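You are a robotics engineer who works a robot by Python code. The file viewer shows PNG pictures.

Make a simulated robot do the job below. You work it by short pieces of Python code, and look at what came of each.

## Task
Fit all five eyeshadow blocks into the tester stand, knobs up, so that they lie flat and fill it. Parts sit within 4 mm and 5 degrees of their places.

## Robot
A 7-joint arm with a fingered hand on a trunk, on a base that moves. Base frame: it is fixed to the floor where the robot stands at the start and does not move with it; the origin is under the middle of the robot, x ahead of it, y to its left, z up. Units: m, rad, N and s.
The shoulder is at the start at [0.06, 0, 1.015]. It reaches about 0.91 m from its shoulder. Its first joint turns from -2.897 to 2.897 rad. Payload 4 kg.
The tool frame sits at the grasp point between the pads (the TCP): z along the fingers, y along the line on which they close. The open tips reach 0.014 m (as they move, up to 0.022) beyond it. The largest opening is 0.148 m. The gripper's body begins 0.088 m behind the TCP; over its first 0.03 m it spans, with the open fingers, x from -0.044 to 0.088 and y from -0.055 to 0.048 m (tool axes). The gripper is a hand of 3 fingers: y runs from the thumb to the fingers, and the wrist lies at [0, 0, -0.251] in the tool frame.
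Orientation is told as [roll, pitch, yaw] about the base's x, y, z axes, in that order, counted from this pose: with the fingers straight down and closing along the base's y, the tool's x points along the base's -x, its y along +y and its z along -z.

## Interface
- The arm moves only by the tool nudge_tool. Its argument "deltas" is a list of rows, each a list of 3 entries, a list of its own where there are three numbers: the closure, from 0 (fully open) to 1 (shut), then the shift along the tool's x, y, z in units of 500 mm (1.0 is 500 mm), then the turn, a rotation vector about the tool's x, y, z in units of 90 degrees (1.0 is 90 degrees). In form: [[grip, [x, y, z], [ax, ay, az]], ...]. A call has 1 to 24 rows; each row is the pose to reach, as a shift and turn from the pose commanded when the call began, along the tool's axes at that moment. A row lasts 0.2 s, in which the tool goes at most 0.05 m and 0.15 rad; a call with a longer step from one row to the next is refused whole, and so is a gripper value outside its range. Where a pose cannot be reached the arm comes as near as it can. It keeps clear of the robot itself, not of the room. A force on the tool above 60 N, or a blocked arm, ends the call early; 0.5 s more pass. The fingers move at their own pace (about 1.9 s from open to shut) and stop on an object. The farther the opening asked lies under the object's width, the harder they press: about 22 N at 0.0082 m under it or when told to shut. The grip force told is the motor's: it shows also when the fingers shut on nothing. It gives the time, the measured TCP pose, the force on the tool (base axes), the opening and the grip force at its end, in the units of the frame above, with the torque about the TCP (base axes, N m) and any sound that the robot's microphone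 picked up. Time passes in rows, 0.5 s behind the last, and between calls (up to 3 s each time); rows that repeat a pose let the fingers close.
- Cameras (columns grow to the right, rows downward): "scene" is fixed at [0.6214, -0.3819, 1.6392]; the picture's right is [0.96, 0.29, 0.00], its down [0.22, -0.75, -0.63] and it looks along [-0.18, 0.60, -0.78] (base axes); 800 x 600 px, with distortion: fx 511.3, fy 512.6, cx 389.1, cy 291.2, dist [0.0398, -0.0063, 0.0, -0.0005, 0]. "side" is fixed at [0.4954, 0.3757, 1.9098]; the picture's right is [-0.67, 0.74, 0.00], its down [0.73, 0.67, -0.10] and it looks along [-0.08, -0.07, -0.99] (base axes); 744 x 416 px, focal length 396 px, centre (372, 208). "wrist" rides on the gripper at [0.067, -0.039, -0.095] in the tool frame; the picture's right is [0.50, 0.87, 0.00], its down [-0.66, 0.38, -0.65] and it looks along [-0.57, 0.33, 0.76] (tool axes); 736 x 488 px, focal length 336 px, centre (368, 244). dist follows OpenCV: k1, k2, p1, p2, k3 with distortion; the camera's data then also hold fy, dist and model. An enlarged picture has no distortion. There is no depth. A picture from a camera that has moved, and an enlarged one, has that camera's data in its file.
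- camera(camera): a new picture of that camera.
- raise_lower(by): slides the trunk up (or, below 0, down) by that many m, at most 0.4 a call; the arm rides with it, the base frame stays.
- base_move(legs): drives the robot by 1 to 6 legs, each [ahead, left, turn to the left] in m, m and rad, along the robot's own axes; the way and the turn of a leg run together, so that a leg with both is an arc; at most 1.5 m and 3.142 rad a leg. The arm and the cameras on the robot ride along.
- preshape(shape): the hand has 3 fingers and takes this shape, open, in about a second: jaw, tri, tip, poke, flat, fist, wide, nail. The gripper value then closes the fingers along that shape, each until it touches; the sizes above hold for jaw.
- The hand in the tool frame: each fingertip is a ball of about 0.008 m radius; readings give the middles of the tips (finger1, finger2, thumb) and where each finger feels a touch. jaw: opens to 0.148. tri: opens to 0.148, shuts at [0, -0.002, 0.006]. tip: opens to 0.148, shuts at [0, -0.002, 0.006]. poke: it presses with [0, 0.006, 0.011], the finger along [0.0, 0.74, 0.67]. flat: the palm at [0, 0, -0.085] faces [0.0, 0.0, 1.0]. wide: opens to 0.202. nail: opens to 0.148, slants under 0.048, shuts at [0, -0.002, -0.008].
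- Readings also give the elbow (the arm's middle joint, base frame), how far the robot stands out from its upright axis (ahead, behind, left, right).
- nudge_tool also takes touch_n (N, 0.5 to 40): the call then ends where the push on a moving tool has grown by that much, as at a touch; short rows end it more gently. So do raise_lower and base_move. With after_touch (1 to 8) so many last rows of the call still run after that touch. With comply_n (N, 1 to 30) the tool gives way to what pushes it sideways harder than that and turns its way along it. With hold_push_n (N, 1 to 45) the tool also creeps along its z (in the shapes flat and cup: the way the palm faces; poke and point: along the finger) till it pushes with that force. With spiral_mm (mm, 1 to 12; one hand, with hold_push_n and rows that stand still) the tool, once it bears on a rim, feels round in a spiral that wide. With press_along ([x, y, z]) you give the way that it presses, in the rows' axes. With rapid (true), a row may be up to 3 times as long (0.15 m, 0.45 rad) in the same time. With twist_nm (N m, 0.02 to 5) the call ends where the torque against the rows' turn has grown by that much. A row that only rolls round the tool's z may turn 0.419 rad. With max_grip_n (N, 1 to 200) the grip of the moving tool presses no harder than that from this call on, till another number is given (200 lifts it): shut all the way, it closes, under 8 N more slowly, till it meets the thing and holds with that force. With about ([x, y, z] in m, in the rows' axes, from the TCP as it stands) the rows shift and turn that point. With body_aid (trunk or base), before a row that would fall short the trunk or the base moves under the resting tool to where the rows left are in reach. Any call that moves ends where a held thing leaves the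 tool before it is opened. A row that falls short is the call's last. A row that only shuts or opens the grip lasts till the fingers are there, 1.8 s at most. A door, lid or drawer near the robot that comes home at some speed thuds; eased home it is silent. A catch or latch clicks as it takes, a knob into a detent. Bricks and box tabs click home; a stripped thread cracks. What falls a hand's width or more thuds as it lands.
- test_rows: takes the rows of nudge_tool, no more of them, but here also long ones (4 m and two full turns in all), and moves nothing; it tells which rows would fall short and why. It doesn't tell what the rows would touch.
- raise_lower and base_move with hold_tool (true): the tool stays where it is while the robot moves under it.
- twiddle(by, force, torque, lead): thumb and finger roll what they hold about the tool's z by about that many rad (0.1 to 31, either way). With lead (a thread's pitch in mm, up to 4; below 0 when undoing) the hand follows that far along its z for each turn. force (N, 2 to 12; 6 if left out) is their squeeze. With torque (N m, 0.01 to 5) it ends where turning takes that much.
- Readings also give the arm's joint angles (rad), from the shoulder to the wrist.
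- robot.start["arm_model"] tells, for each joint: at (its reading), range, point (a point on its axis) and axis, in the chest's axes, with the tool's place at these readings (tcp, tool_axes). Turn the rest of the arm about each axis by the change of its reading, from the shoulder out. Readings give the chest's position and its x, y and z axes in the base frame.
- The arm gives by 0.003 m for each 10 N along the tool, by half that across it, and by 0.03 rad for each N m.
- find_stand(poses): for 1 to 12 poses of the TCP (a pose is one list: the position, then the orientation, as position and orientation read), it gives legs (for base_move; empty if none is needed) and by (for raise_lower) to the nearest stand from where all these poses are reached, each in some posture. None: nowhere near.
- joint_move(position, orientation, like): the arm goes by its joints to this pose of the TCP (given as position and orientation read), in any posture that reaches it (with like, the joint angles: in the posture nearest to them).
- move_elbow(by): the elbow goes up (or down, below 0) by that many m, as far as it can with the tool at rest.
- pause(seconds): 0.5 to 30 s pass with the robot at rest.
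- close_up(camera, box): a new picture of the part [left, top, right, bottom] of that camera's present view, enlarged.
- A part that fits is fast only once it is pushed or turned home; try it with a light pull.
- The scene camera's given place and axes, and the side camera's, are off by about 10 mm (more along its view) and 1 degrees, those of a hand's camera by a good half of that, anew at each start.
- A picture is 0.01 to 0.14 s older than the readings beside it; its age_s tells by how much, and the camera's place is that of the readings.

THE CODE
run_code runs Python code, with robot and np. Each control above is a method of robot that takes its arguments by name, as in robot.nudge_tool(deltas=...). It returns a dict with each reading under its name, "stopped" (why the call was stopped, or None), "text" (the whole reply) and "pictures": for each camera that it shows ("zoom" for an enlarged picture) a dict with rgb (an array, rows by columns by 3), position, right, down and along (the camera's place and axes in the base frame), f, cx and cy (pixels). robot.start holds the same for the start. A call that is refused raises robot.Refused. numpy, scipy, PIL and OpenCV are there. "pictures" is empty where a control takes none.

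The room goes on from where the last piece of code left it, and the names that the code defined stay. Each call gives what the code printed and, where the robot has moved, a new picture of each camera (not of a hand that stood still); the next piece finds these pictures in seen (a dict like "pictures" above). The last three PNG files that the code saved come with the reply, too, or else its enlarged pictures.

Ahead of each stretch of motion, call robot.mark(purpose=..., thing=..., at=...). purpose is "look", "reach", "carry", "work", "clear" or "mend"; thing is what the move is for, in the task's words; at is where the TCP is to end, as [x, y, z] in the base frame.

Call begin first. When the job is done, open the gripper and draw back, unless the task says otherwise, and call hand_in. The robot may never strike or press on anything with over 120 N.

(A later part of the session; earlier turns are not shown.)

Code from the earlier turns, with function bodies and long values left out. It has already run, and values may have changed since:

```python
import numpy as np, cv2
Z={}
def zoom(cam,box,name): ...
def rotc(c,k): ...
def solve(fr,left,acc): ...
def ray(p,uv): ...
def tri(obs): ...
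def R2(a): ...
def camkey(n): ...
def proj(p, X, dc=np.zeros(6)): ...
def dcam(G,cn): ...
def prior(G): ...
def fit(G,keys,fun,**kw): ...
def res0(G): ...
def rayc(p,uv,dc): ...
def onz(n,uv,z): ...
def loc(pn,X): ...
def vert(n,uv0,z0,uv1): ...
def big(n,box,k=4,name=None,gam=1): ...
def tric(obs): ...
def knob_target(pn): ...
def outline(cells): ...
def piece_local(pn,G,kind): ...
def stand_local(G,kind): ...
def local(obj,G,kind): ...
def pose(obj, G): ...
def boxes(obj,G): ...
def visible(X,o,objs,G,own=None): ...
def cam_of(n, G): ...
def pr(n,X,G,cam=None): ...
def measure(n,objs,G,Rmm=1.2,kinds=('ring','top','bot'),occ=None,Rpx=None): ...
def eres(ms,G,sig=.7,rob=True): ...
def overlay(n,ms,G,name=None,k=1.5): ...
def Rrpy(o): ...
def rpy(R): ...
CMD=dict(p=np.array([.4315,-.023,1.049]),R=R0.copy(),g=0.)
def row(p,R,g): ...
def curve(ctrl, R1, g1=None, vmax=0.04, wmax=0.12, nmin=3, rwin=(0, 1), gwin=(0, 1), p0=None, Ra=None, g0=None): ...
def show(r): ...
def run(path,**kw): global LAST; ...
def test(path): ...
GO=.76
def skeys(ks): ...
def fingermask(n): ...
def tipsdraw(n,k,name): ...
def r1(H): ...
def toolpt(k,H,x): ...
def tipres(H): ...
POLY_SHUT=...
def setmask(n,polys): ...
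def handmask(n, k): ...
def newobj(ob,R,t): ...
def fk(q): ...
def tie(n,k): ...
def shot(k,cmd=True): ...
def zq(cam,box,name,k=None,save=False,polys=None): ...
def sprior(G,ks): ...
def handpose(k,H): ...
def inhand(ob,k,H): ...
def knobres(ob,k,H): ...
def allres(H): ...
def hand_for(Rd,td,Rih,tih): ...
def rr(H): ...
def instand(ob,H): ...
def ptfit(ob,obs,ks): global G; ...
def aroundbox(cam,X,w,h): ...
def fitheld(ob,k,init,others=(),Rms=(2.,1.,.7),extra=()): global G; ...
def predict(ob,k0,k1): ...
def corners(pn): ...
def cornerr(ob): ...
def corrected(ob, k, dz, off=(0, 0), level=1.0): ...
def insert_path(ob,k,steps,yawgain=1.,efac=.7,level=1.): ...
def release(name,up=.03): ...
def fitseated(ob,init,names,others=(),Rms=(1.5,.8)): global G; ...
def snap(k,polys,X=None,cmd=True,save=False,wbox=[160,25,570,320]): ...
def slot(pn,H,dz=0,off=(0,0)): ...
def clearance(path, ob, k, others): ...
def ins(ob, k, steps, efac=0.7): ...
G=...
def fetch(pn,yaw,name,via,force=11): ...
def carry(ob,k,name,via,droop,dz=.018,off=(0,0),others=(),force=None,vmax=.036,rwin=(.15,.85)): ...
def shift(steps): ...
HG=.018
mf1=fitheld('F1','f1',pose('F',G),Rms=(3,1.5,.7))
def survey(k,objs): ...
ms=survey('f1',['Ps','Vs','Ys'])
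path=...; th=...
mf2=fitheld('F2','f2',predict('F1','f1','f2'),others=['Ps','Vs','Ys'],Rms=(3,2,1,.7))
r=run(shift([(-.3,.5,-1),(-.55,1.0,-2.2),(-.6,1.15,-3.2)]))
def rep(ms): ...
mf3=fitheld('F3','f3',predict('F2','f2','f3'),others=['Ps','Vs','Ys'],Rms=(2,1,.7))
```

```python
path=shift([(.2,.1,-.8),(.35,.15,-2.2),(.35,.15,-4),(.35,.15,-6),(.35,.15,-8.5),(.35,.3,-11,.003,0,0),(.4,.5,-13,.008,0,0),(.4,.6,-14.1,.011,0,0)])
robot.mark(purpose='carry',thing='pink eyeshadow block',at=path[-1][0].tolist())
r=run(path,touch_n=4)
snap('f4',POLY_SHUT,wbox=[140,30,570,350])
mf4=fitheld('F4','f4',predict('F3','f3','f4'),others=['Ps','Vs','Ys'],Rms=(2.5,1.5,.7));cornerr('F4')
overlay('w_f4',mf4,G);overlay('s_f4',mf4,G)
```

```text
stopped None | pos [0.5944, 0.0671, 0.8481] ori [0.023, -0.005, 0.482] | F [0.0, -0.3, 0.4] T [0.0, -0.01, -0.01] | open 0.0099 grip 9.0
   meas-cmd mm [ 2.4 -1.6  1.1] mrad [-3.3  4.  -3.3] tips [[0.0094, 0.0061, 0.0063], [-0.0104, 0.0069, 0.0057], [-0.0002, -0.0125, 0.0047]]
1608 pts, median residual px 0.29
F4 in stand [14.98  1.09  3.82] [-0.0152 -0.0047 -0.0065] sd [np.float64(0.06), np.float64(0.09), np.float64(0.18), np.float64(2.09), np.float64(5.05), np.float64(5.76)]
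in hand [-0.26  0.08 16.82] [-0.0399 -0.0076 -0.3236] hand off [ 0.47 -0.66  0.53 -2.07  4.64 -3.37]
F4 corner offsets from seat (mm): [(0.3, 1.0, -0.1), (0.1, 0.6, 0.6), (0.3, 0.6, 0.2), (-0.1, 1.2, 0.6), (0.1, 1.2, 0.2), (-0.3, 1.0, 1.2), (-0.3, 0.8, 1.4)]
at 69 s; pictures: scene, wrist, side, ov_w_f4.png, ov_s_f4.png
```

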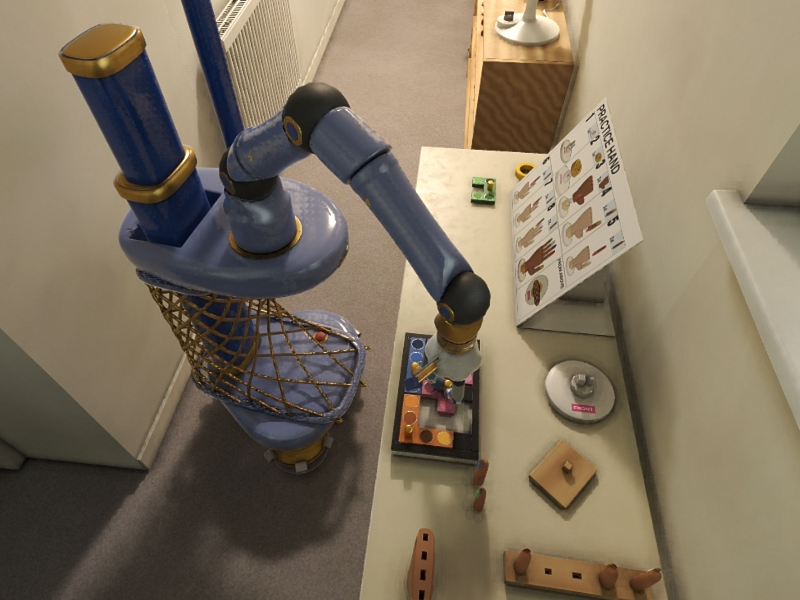

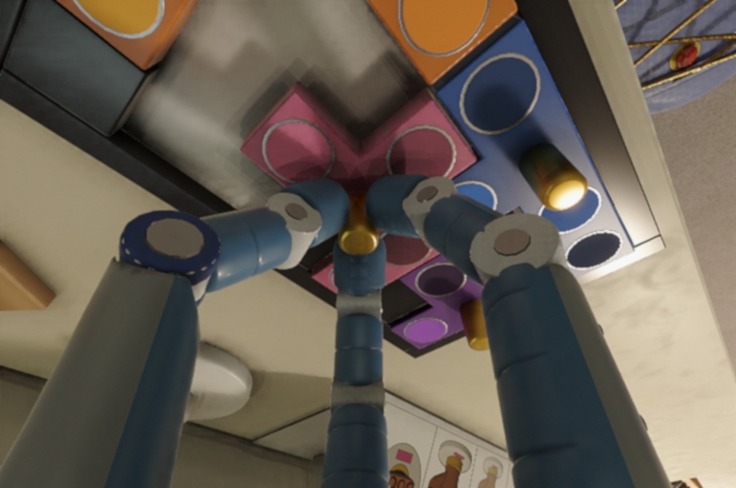

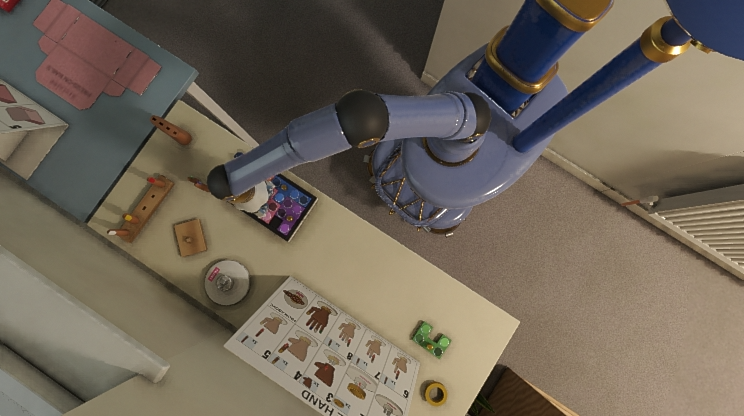

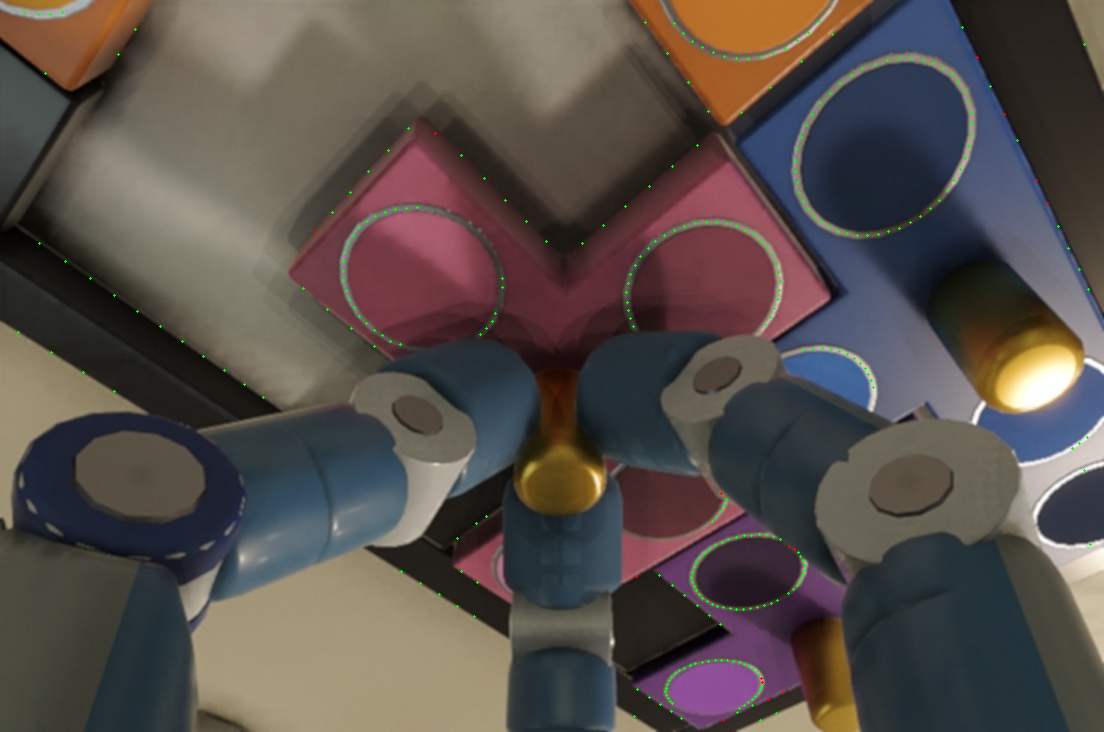

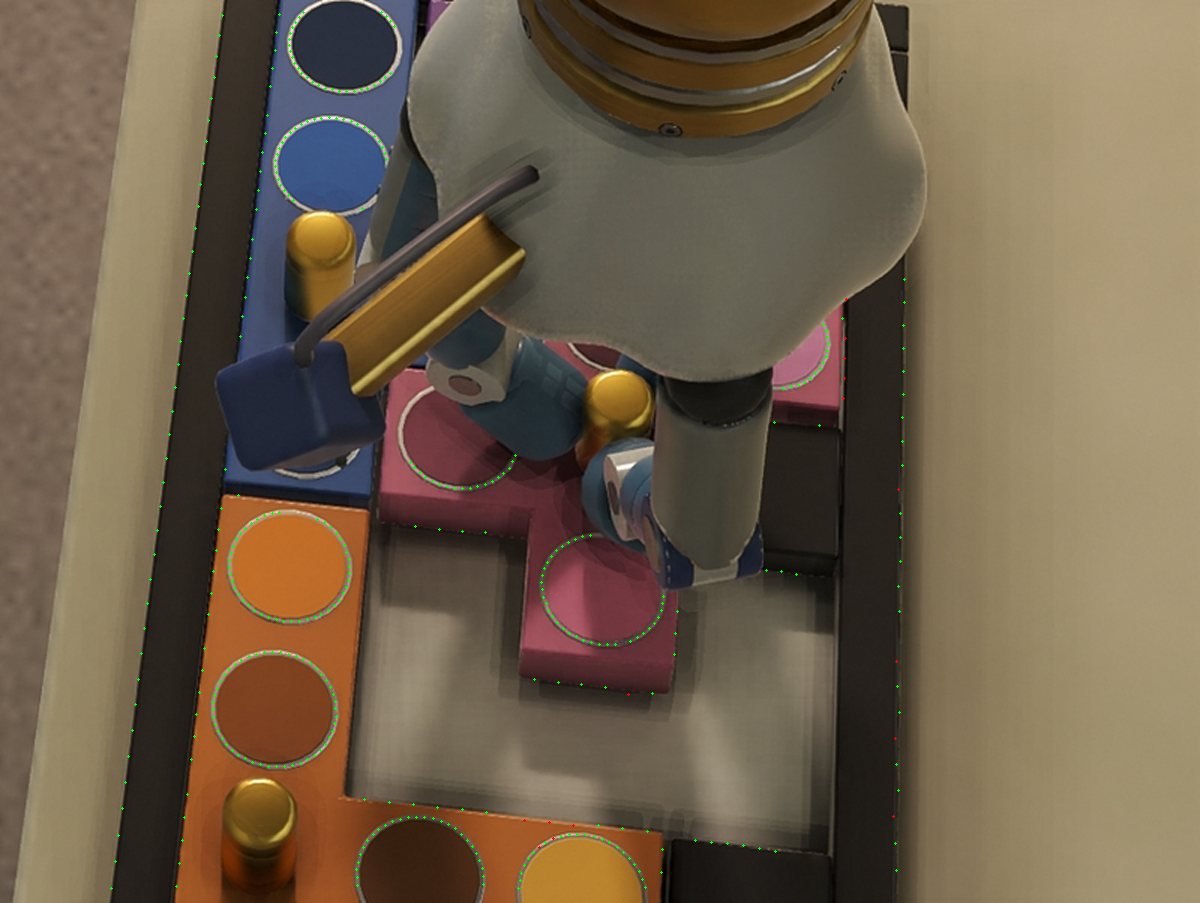

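```python
release('pink eyeshadow block',.034)
KOFF=np.array([-.0003,.001,0])
r=fetch('U',-.38,'green eyeshadow block',[CMD['p']+[-.003,.05,.04],np.array([.575,.35,.92])],force=9);print(r['text'])
snap('u1',POLY_SHUT,wbox=[140,30,570,350])
mu1=fitheld('U1','u1',pose('U',G),Rms=(3,1.5,.7))
newobj('Fs',*pose('F4',G))
ms=survey('u1',['Ps','Vs','Ys','Fs'])
overlay('w_u1',mu1,G);overlay('s_u1B',ms,G);overlay('d_u1B',ms,G)
```

```text
stopped None | pos [0.5928, 0.0694, 0.8836] ori [0.025, -0.005, 0.482] | F [-0.1, -0.1, 0.2] T [-0.02, -0.01, -0.03] | open 0.0353 grip 0.0
   meas-cmd mm [0.8 0.7 2.6] mrad [-1.5  5.  -3.3] tips [[0.0226, 0.0132, 0.0061], [-0.0218, 0.0127, 0.0054], [0.0, -0.026, 0.0063]]
23 [[0.592, 0.071, 0.883], [0.591, 0.078, 0.887], [0.591, 0.091, 0.892], [0.59, 0.11, 0.897], [0.588, 0.135, 0.902], [0.587, 0.166, 0.906], [0.585, 0.203, 0.909], [0.584, 0.242, 0.911], [0.582, 0.281, 0.912], [0.581, 0.32, 0.912], [0.579, 0.358, 0.912], [0.578, 0.397, 0.911], [0.577, 0.436, 0.909], [0.576, 0.475, 0.906], [0.575, 0.514, 0.902], [0.574, 0.553, 0.897], [0.574, 0.589, 0.89], [0.573, 0.618, 0.881], [0.573, 0.641, 0.869], [0.573, 0.654, 0.854], [0.573, 0.658, 0.841], [0.573, 0.658, 0.832], [0.573, 0.658, 0.83]]
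every row is in reach
fingertips at the last pose, as now bent (base frame): [[0.557, 0.678, 0.825], [0.598, 0.662, 0.824], [0.563, 0.633, 0.825]]
Traceback (most recent call last):
  File "code44", line 4, in <module>
    r=fetch('U',-.38,'green eyeshadow block',[CMD['p']+[-.003,.05,.04],np.array([.575,.35,.92])],force=9);print(r['text'])
  File "code36", line 11, in fetch
    return run(path,max_grip_n=force)
  File "code11", line 30, in run
    assert len(path)<=24,len(path)
           ^^^^^^^^^^^^^
AssertionError: 27
at 72 s; pictures: scene, wrist, side
```

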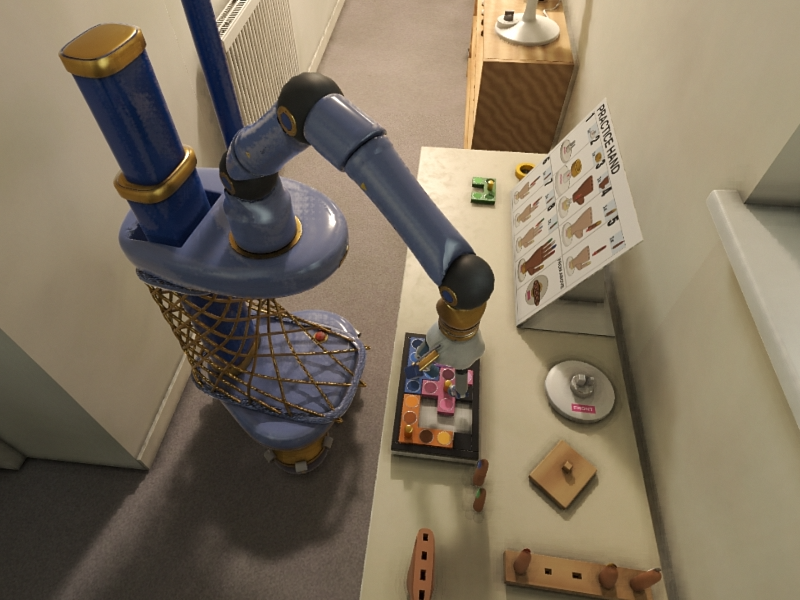

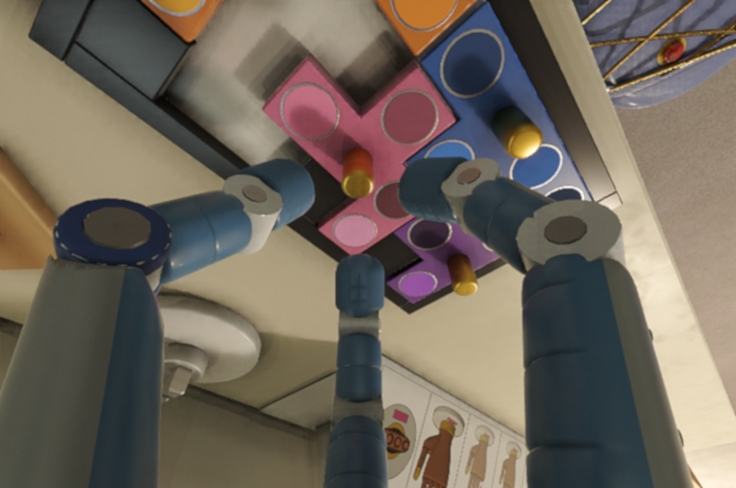

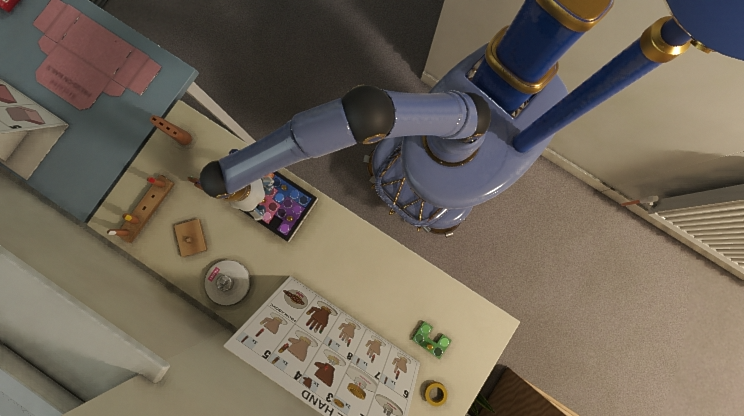

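```python
Rg=Rrpy([0,0,-.38]);tgt=np.array([G['Ux'],G['Uy'],G['zb']+HG-.001])-Rg@KOFF
path=curve([CMD['p']+[-.003,.05,.04],np.array([.575,.35,.92]),tgt+[0,0,.095],tgt+[0,0,.055],tgt],Rg,GO,vmax=.042,wmax=.135,rwin=(0,.85))
print(len(path))
robot.mark(purpose='reach',thing='green eyeshadow block',at=tgt.tolist())
run(path)
r=run([(tgt,Rg,1.)]*3,max_grip_n=9);print(r['text'])
snap('u1',POLY_SHUT,wbox=[140,30,570,350])
mu1=fitheld('U1','u1',pose('U',G),Rms=(3,1.5,.7))
newobj('Fs',*pose('F4',G))
ms=survey('u1',['Ps','Vs','Ys','Fs'])
overlay('w_u1',mu1,G);overlay('s_u1B',ms,G);overlay('d_u1B',ms,G)
```

```text
22
stopped None | pos [0.5716, 0.6566, 0.8303] ori [-0.003, -0.001, -0.379] | F [0.8, 0.2, -0.5] T [-0.03, 0.01, -0.01] | open 0.0351 grip 0.0
   meas-cmd mm [-1.  -1.3  1.2] mrad [-3.2  0.2  1. ] tips [[0.0226, 0.0132, 0.0061], [-0.0218, 0.0127, 0.0054], [0.0, -0.026, 0.0063]]
stopped None | pos [0.5716, 0.6565, 0.8304] ori [-0.002, -0.001, -0.379] | F [-0.2, -0.1, -0.4] T [-0.01, 0.01, -0.02] | open 0.0098 grip 9.1
   meas-cmd mm [-1.  -1.4  1.3] mrad [-2.2 -0.2  1. ] tips [[0.0118, 0.0056, 0.0056], [-0.01, 0.0056, 0.0064], [0.0, -0.0115, 0.0057]]
clock: 78.0
position: [0.5716, 0.6565, 0.8304]
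orientation: [-0.002, -0.001, -0.379]
contact_force: [-0.2, -0.1, -0.4]
mean force: [0.04, 0.02, 0.01]
torque: [-0.01, 0.01, -0.02]
opening: 0.0098
grasp_force: 9.1
shape: jaw
fingertips: [[0.0118, 0.0056, 0.0056], [-0.01, 0.0056, 0.0064], [0.0, -0.0115, 0.0057]]
touch: [[0.0077, 0.0044, 0.0059], [-0.0048, 0.0041, 0.0062], [-0.0001, -0.0057, 0.0044]]
joint angles: [-0.656, 0.798, -0.045, 1.339, 0.037, 1.007, -0.59]
elbow: [0.3314, 0.49, 1.223]
joints allow a turn about the tool's z of: [4.189, -2.967]
trunk travel left (down, up): [-0.45, 0.14]
robot x, y, heading: [0.0568, 0.3281, 0.002]
stands out: [0.568, 0.316, 0.383, 0.314]
chest position: [0.06, 0.3304, 1.0142]
chest axes: [[1.0, -0.003, -0.0001], [0.003, 1.0, -0.0002], [0.0001, 0.0002, 1.0]]
320 pts, median residual px 0.23
U1 in stand [ 90.19 585.96 -14.31] [-0.0113 -0.0023  0.0002] sd [np.float64(0.09), np.float64(0.15), np.float64(0.18), np.float64(2.09), np.float64(3.05), np.float64(4.53)]
in hand [ 1.14  0.8  17.2 ] [-0.0095 -0.0025  0.5443] hand off [-1.04 -1.13  0.69 -1.86 -0.1   0.72]
Ps in stand [15.67 90.4   3.26] [ 0.0011 -0.0013  0.0002] sd [0.05, 0.05, 0.11, 1.51, 4.2, 3.61]
Ps corner offsets from seat (mm): [(0.7, 0.4, -0.1), (0.7, 0.4, 0.0), (0.7, 0.4, 0.1), (0.7, 0.4, 0.1), (0.7, 0.4, 0.0)]
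Vs in stand [-45.67 -90.69   3.07] [-0.0002 -0.0027  0.0002] sd [0.05, 0.05, 0.21, 1.05, 4.54, 4.42]
Vs corner offsets from seat (mm): [(-0.6, -0.7, -0.2), (-0.6, -0.7, 0.1), (-0.6, -0.7, 0.1), (-0.7, -0.7, -0.2), (-0.7, -0.7, -0.1)]
Ys in stand [-45.7   30.66   3.09] [ 0.0006  0.0009 -0.0001] sd [0.03, 0.04, 0.09, 0.9, 2.22, 4.8]
Ys corner offsets from seat (mm): [(-0.7, 0.7, -0.1), (-0.7, 0.7, -0.1), (-0.7, 0.7, -0.2), (-0.7, 0.7, -0.1), (-0.7, 0.7, -0.1), (-0.7, 0.7, -0.1)]
Fs in stand [14.93  0.96  3.08] [ 0.0045  0.0056 -0.0051] sd [0.04, 0.06, 0.14, 1.59, 4.07, 5.8]
Fs corner offsets from seat (mm): [(0.1, 1.1, 0.2), (-0.1, 0.8, -0.3), (0.1, 0.8, -0.2), (-0.2, 1.2, 0.1), (-0.1, 1.2, 0.2), (-0.4, 1.1, -0.2), (-0.4, 0.9, -0.4)]
at 78 s; pictures: scene, wrist, side, ov_w_u1.png, ov_s_u1B.png, ov_d_u1B.png
```

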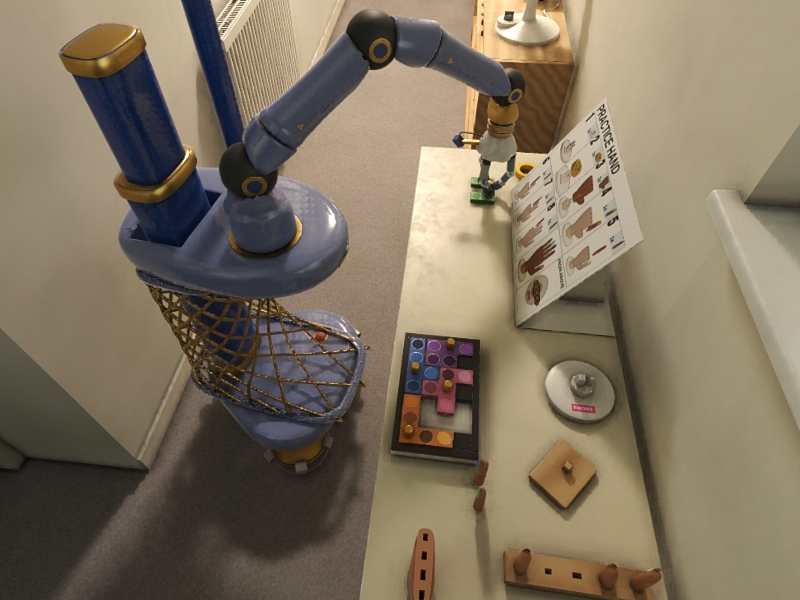

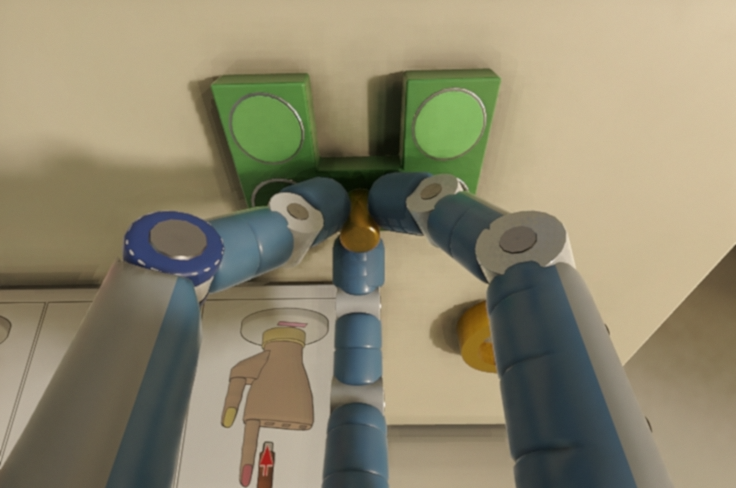

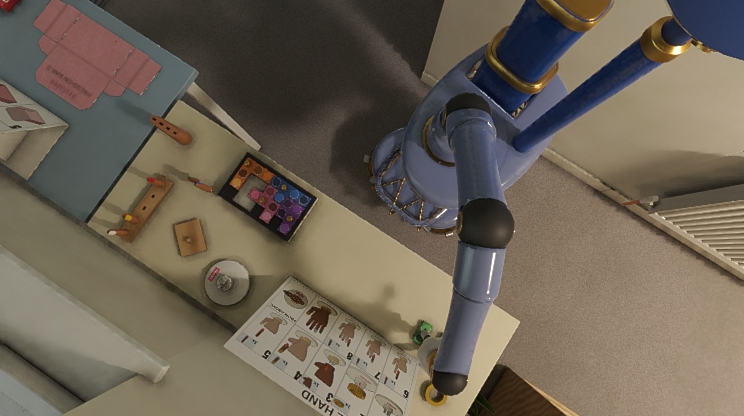

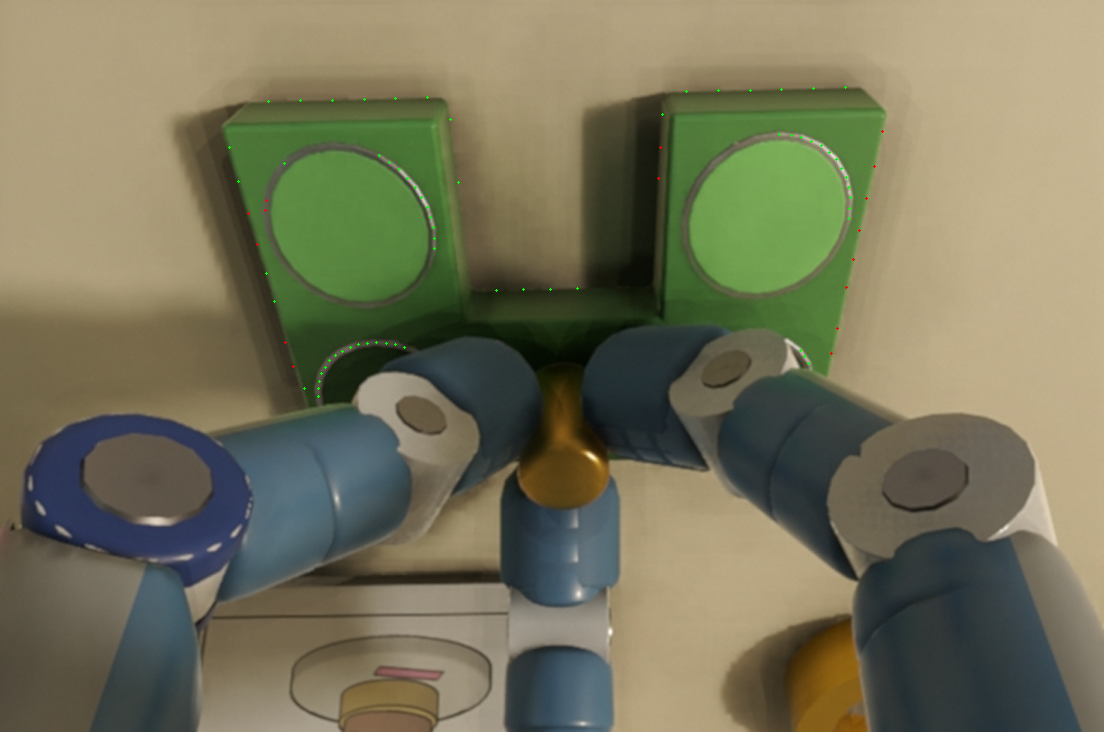

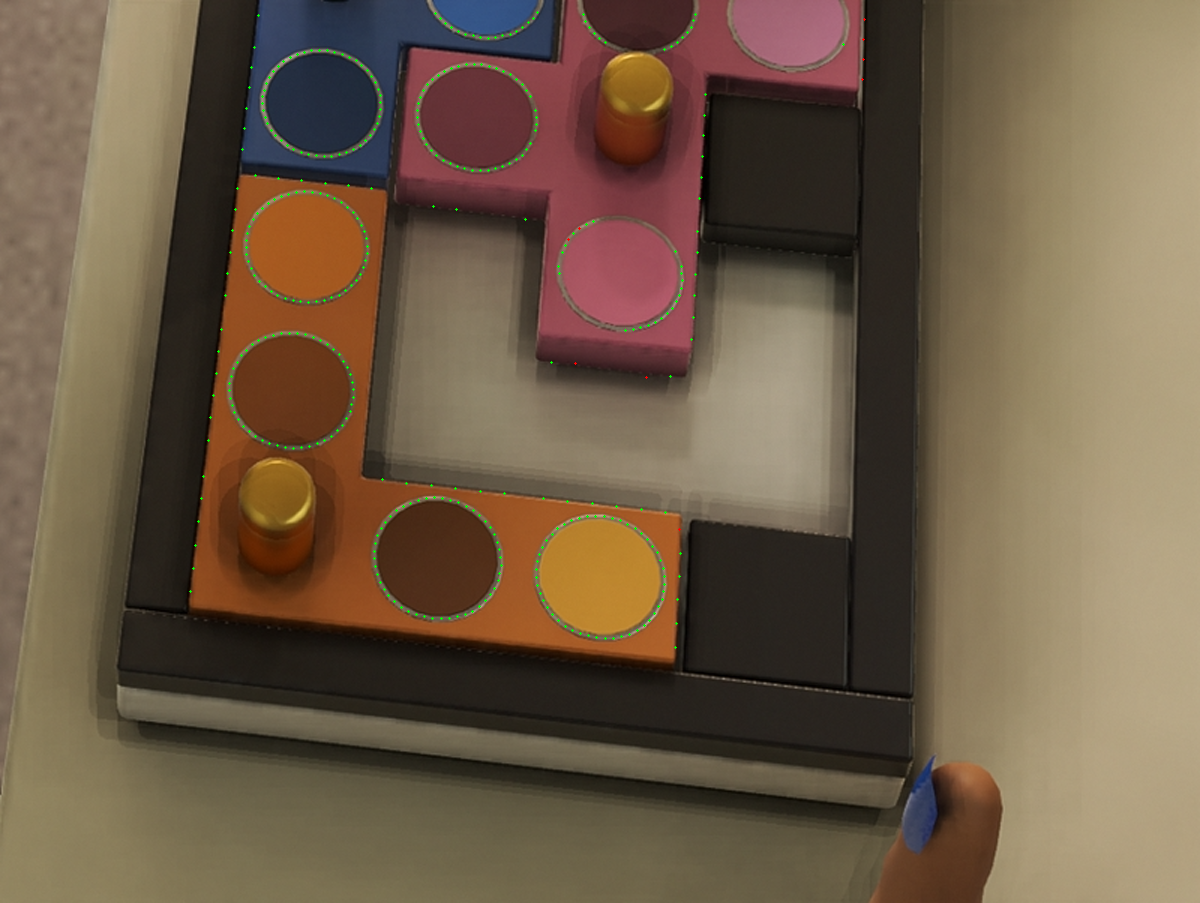

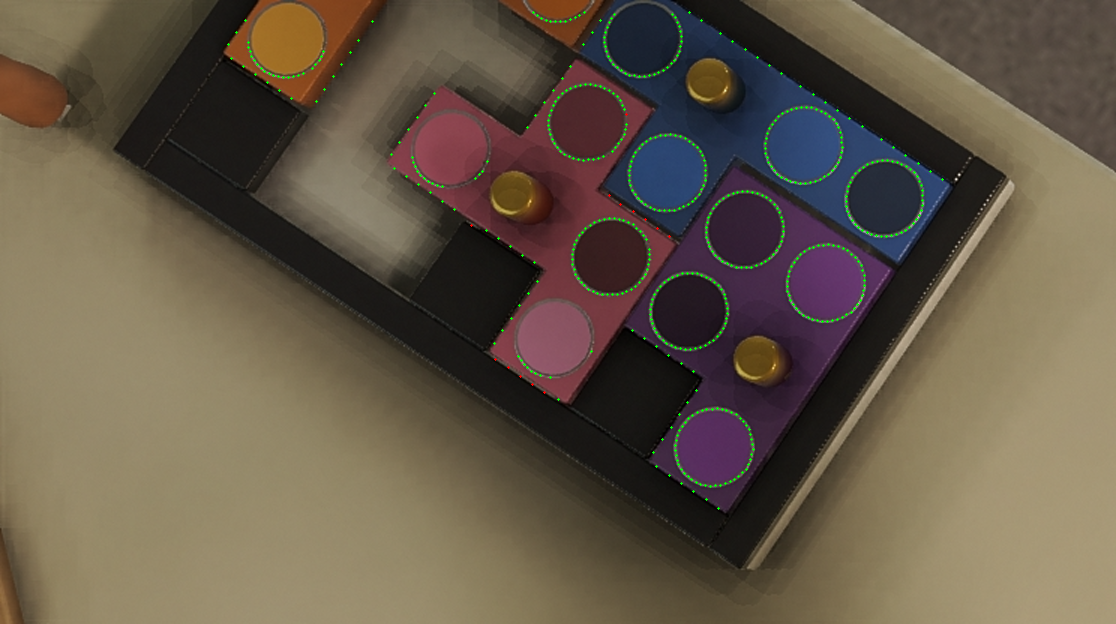

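```python
_measure=measure
def measure(n,objs,G,Rmm=1.2,kinds=('ring','top','bot'),occ=None,Rpx=None):
    # grey rings on light green or pink show best by their lack of colour
    special=[o for o in objs if o[0] in 'UF']
    out=[m for m in _measure(n,objs,G,Rmm,kinds,occ,Rpx) if not(m['ob'] in special and m['kind']=='ring')]
    if special:
        p=Z[n];rgb=p['rgb'];a=cv2.GaussianBlur(rgb,(0,0),.6).astype(float)
        f=np.clip(255*(a.min(2)+4)/(a.max(2)+4),0,255);p['rgb']=np.repeat(f[...,None],3,2)
        try: out+=_measure(n,special,G,Rmm,('ring',),(occ or [])+[o for o in objs if o not in special],Rpx)
        finally: p['rgb']=rgb
    return out
mu1=fitheld('U1','u1',pose('U1',G),Rms=(1.5,.7))
fitseated('Fs',pose('Fs',G),['s_u1A','s_u1B','d_u1A','d_u1B'],['Ps','Vs','Ys'])
path,th=carry('U1','u1','green eyeshadow block',[np.array([.58,.25,.93]),np.array([.60,.03,.945])],(-.008,-.028),dz=.0175,off=(-.0007,.0006),others=['Ps','Vs','Ys','Fs'],vmax=.046,rwin=(.08,.85))
assert len(path)<=24
robot.mark(purpose='carry',thing='green eyeshadow block',at=(th-[0,0,.017]).tolist())
r=run(path)
snap('u2',POLY_SHUT,wbox=[140,30,570,350])
OT=['Ps','Vs','Ys','Fs']
mu2=fitheld('U2','u2',predict('U1','u1','u2'),others=OT,Rms=(3,2,1,.7));cornerr('U2');print((corners('U')[:,:2]*1000).round(0).tolist())
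overlay('w_u2',mu2,G);overlay('s_u2',mu2,G);overlay('d_u2',mu2,G)
```

```text
384 pts, median residual px 0.21
U1 in stand [ 90.12 586.01 -14.32] [-0.0104 -0.0017  0.0017] sd [np.float64(0.09), np.float64(0.15), np.float64(0.18), np.float64(1.95), np.float64(3.0), np.float64(4.23)]
in hand [ 1.05  0.71 16.94] [-0.0084 -0.0019  0.546 ] hand off [-1.17 -0.98  0.42 -1.93 -0.12  0.46]
Fs in stand [14.86  0.94  3.19] [ 0.0006 -0.0002 -0.0063] sd [0.03, 0.04, 0.08, 0.97, 2.46, 3.35]
Fs corner offsets from seat (mm): [(0.1, 1.0, 0.0), (-0.0, 0.7, 0.0), (0.1, 0.7, 0.0), (-0.2, 1.2, -0.0), (-0.0, 1.2, -0.0), (-0.4, 1.0, -0.0), (-0.4, 0.9, -0.0)]
24 [0.60068475 0.00763726 0.86449641] [-0.00770392  0.02808289 -1.95200421] [[0.573, 0.658, 0.832], [0.573, 0.657, 0.841], [0.573, 0.651, 0.854], [0.573, 0.635, 0.867], [0.574, 0.611, 0.878], [0.574, 0.58, 0.888], [0.576, 0.543, 0.896], [0.577, 0.502, 0.903], [0.578, 0.46, 0.909], [0.58, 0.418, 0.914], [0.582, 0.376, 0.917], [0.583, 0.334, 0.921], [0.585, 0.292, 0.923], [0.587, 0.249, 0.925], [0.59, 0.207, 0.926], [0.592, 0.165, 0.926], [0.594, 0.123, 0.924], [0.596, 0.085, 0.921], [0.598, 0.053, 0.914], [0.6, 0.029, 0.904], [0.601, 0.015, 0.89], [0.601, 0.009, 0.876], [0.601, 0.008, 0.867], [0.601, 0.008, 0.864]]
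[(0.803, 9.0), (0.812, 9.0), (0.825, 9.0), (0.838, 9.0), (0.85, 9.0), (0.859, 9.0), (0.868, 9.0), (0.875, 9.0), (0.881, 9.0), (0.885, 9.0), (0.889, 9.0), (0.892, 9.0), (0.894, 9.0), (0.896, 9.0), (0.897, 9.0), (0.897, 0.044), (0.896, 0.043), (0.892, 0.039), (0.886, 0.033), (0.875, 0.023), (0.861, 0.009), (0.847, 9.0), (0.839, 9.0), (0.836, 9.0)]
every row is in reach
fingertips at the last pose, as now bent (base frame): [[0.611, 0.016, 0.86], [0.603, -0.004, 0.859], [0.59, 0.012, 0.861]]
stopped None | pos [0.601, 0.006, 0.8665] ori [-0.013, 0.022, -1.947] | F [0.1, -0.1, -1.1] T [-0.03, -0.01, 0.05] | open 0.0099 grip 8.8
   meas-cmd mm [ 0.3 -1.6  2. ] mrad [-3.7  7.2  5.1] tips [[0.0115, 0.0073, 0.0064], [-0.01, 0.0056, 0.0064], [-0.0002, -0.0111, 0.0044]]
1798 pts, median residual px 0.29
U2 in stand [ 14.38 -60.49  21.82] [-0.0176  0.0212 -1.5587] sd [np.float64(0.05), np.float64(0.06), np.float64(0.13), np.float64(1.14), np.float64(6.42), np.float64(2.76)]
in hand [ 0.9   0.74 16.79] [-0.0199 -0.0039  0.555 ] hand off [ 0.38 -0.85  0.99 -3.9   5.37  3.04]
U2 corner offsets from seat (mm): [(-0.7, 0.3, 17.5), (-1.3, -0.8, 20.4), (-1.4, -0.5, 19.8), (-1.4, -0.1, 19.3), (-1.4, 0.3, 18.8), (-0.6, -0.8, 19.1)]
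[[14.0, 44.0], [-44.0, -44.0], [-44.0, -15.0], [-44.0, 15.0], [-44.0, 44.0], [14.0, -44.0]]
at 83 s; pictures: scene, wrist, side, ov_w_u2.png, ov_s_u2.png, ov_d_u2.png
```

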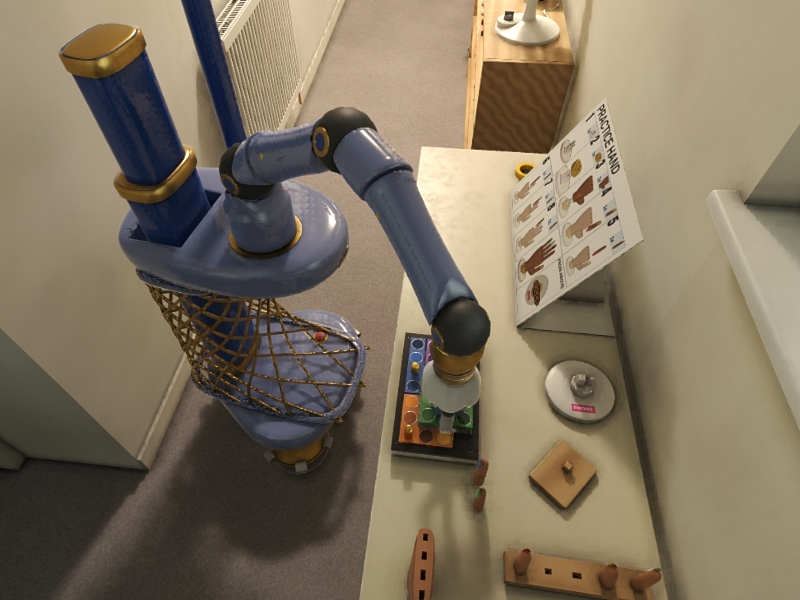

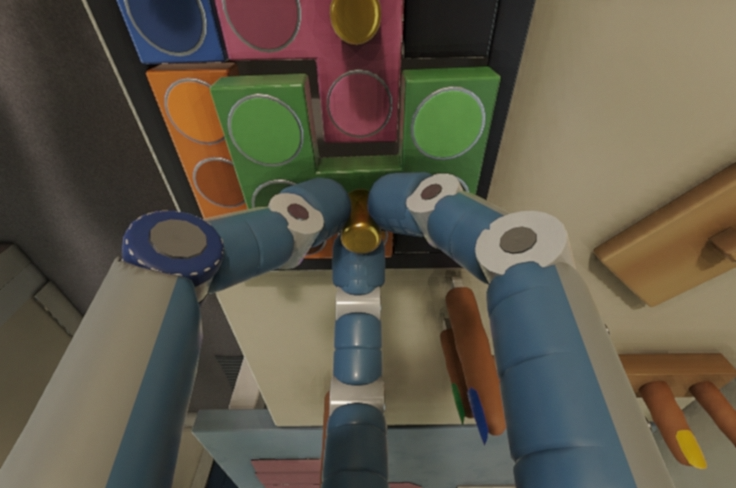

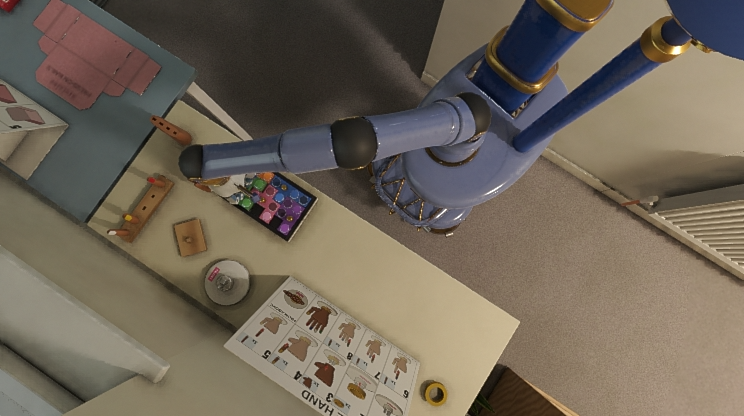

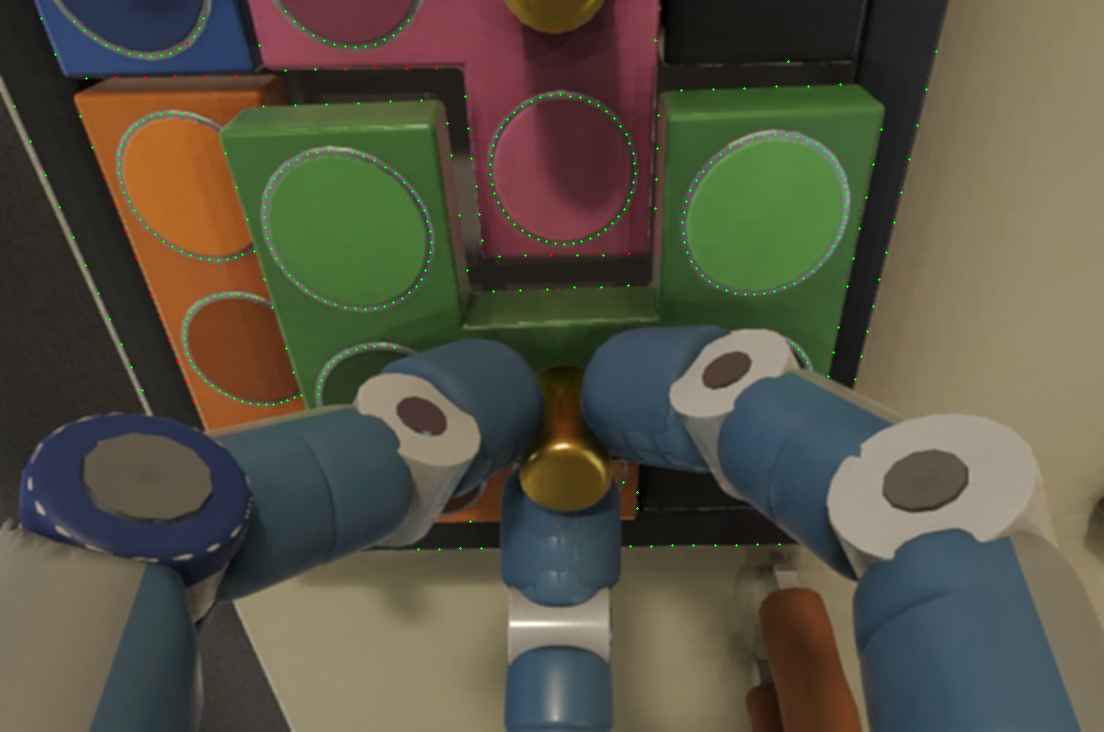

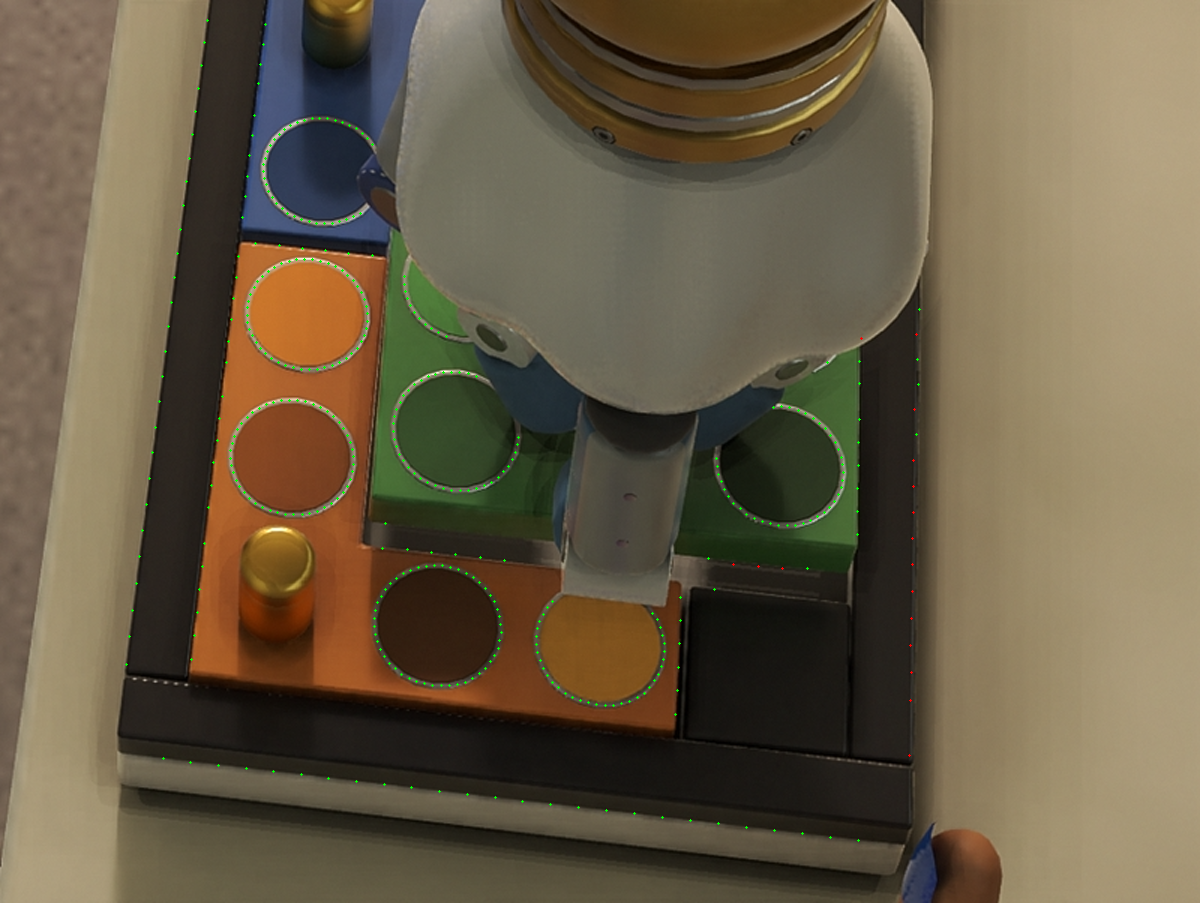

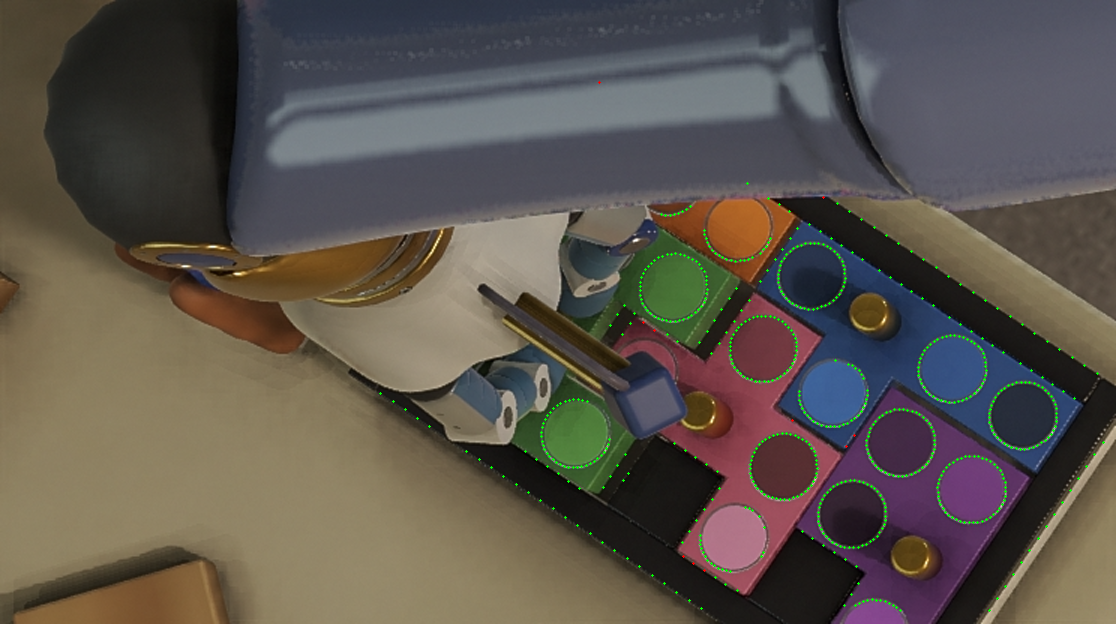

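```python
path=ins('U2','u2',[(14.2,-.3,0,-.001)],efac=1.)
path=curve([path[-1][0]],path[-1][1],1.,vmax=.002,wmax=.012);print(len(path))
r=run(path)
snap('u3',POLY_SHUT,wbox=[140,30,570,350])
mu3=fitheld('U3','u3',predict('U2','u2','u3'),others=OT,Rms=(2,1,.7));cornerr('U3')
overlay('w_u3',mu3,G)
```

```text
[[-0.1, 0.9, -4.4]] turn [-17.9 -20.8 -13.4]
4
stopped None | pos [0.6011, 0.0086, 0.8616] ori [0.015, 0.02, -1.966] | F [-0.9, 0.7, -0.5] T [0.0, 0.03, 0.0] | open 0.0099 grip 9.2
   meas-cmd mm [0.5 0.1 1.5] mrad [ 1.8  2.9 -1.1] tips [[0.0115, 0.0073, 0.0064], [-0.01, 0.0056, 0.0064], [-0.0002, -0.0111, 0.0044]]
1870 pts, median residual px 0.29
U3 in stand [ 14.5  -59.35  17.15] [ 0.0021  0.0076 -1.5761] sd [np.float64(0.05), np.float64(0.06), np.float64(0.13), np.float64(1.14), np.float64(6.29), np.float64(2.75)]
in hand [ 0.92  0.77 16.87] [-0.0214 -0.0012  0.5555] hand off [-0.01 -0.33  0.81  1.56  2.59 -1.86]
U3 corner offsets from seat (mm): [(-0.6, 0.5, 13.9), (-0.2, 1.0, 14.2), (-0.2, 0.8, 14.3), (-0.2, 0.7, 14.3), (-0.2, 0.5, 14.4), (-0.5, 1.0, 13.7)]
at 84 s; pictures: scene, wrist, side, ov_w_u3.png
```

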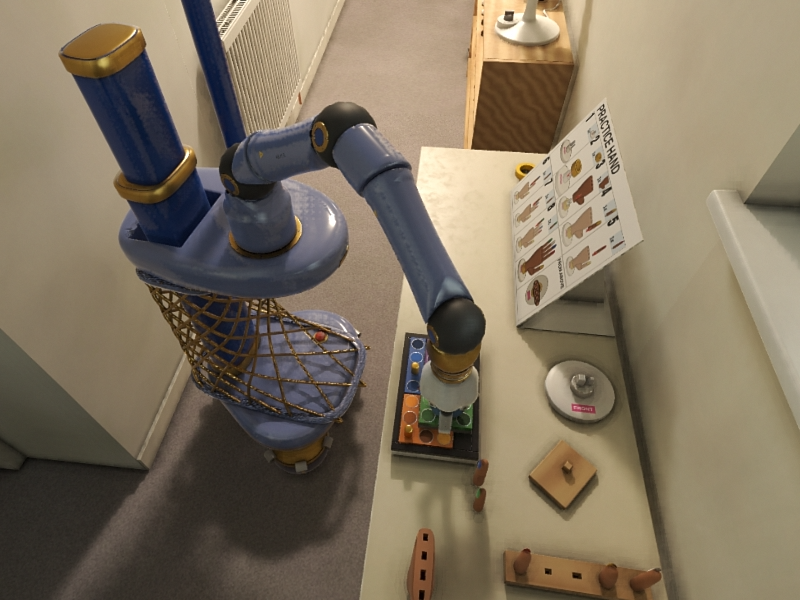

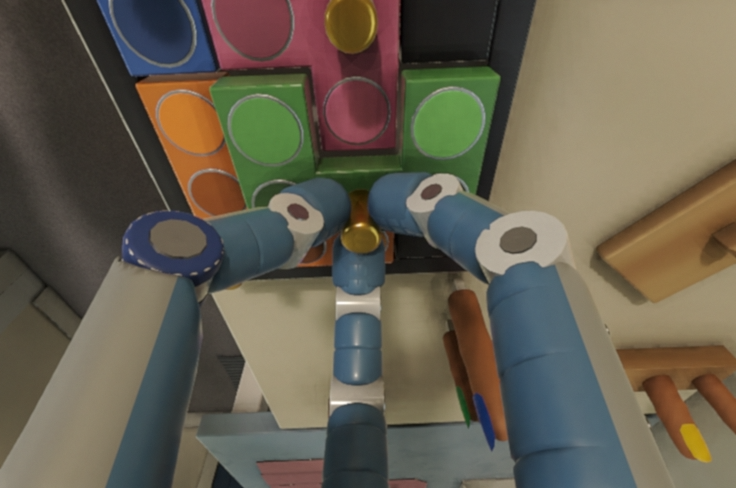

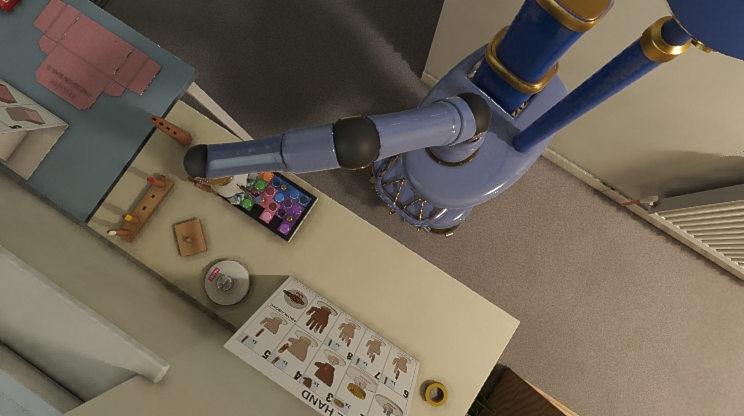

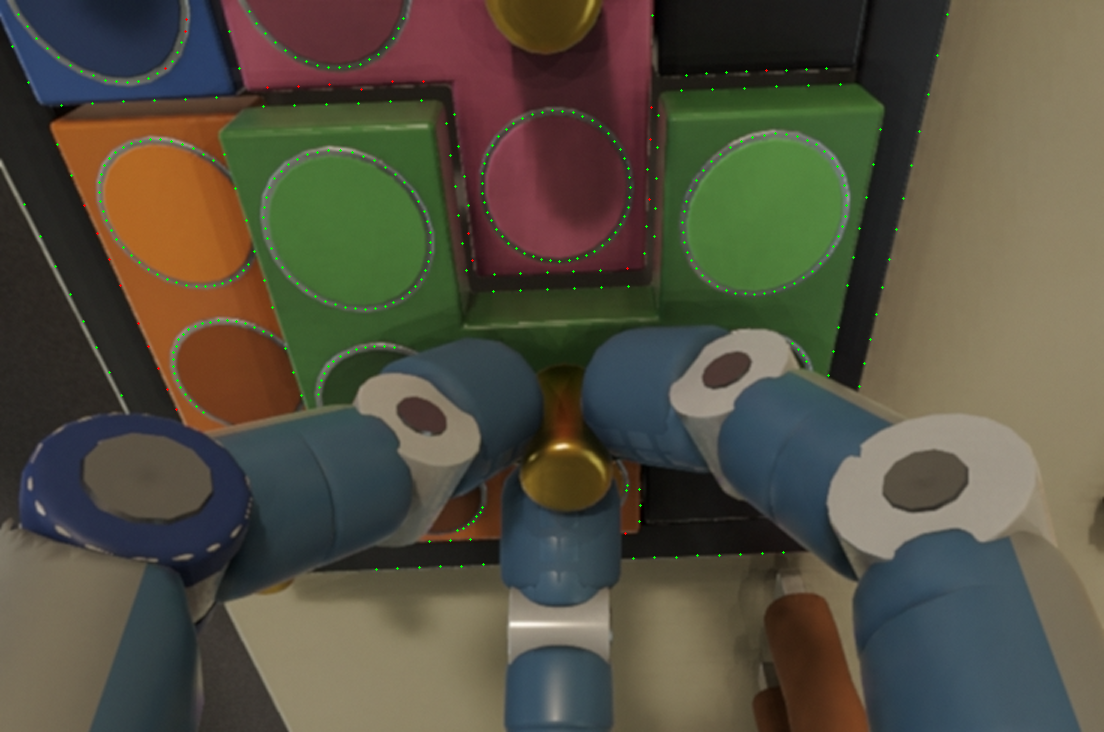

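```python
path=shift([(0,-.3,-.6),(.05,-.5,-1.6),(.05,-.5,-3),(.05,-.5,-4.8),(.05,-.5,-7),(.05,-.5,-9.5),(.05,-.5,-12),(.05,-.5,-13.8)])
robot.mark(purpose='carry',thing='green eyeshadow block',at=path[-1][0].tolist())
r=run(path,touch_n=4)
snap('u4',POLY_SHUT,wbox=[140,30,570,350])
mu4=fitheld('U4','u4',predict('U3','u3','u4'),others=OT,Rms=(2.5,1.5,.7));cornerr('U4')
overlay('w_u4',mu4,G);overlay('s_u4',mu4,G)
```

```text
stopped None | pos [0.6015, 0.0068, 0.8463] ori [0.015, 0.02, -1.966] | F [0.0, 0.8, 0.3] T [0.03, 0.04, -0.01] | open 0.0104 grip 8.7
   meas-cmd mm [ 0.8 -1.2  0. ] mrad [ 1.8  2.9 -1.1] tips [[0.0115, 0.0073, 0.0064], [-0.0097, 0.0062, 0.0043], [-0.0002, -0.0111, 0.0044]]
1837 pts, median residual px 0.27
U4 in stand [ 14.75 -60.85   3.35] [-3.0000e-04 -8.6000e-03 -1.5669e+00] sd [np.float64(0.04), np.float64(0.06), np.float64(0.14), np.float64(1.12), np.float64(6.81), np.float64(2.76)]
in hand [ 0.82  0.89 16.33] [-0.0239 -0.0175  0.5645] hand off [ 0.29 -1.15  0.27  1.86  2.74 -1.21]
U4 corner offsets from seat (mm): [(-0.2, -0.8, 0.3), (-0.4, -1.1, -0.2), (-0.4, -1.0, -0.2), (-0.4, -0.9, -0.2), (-0.4, -0.8, -0.2), (-0.2, -1.1, 0.3)]
at 86 s; pictures: scene, wrist, side, ov_w_u4.png, ov_s_u4.png
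```

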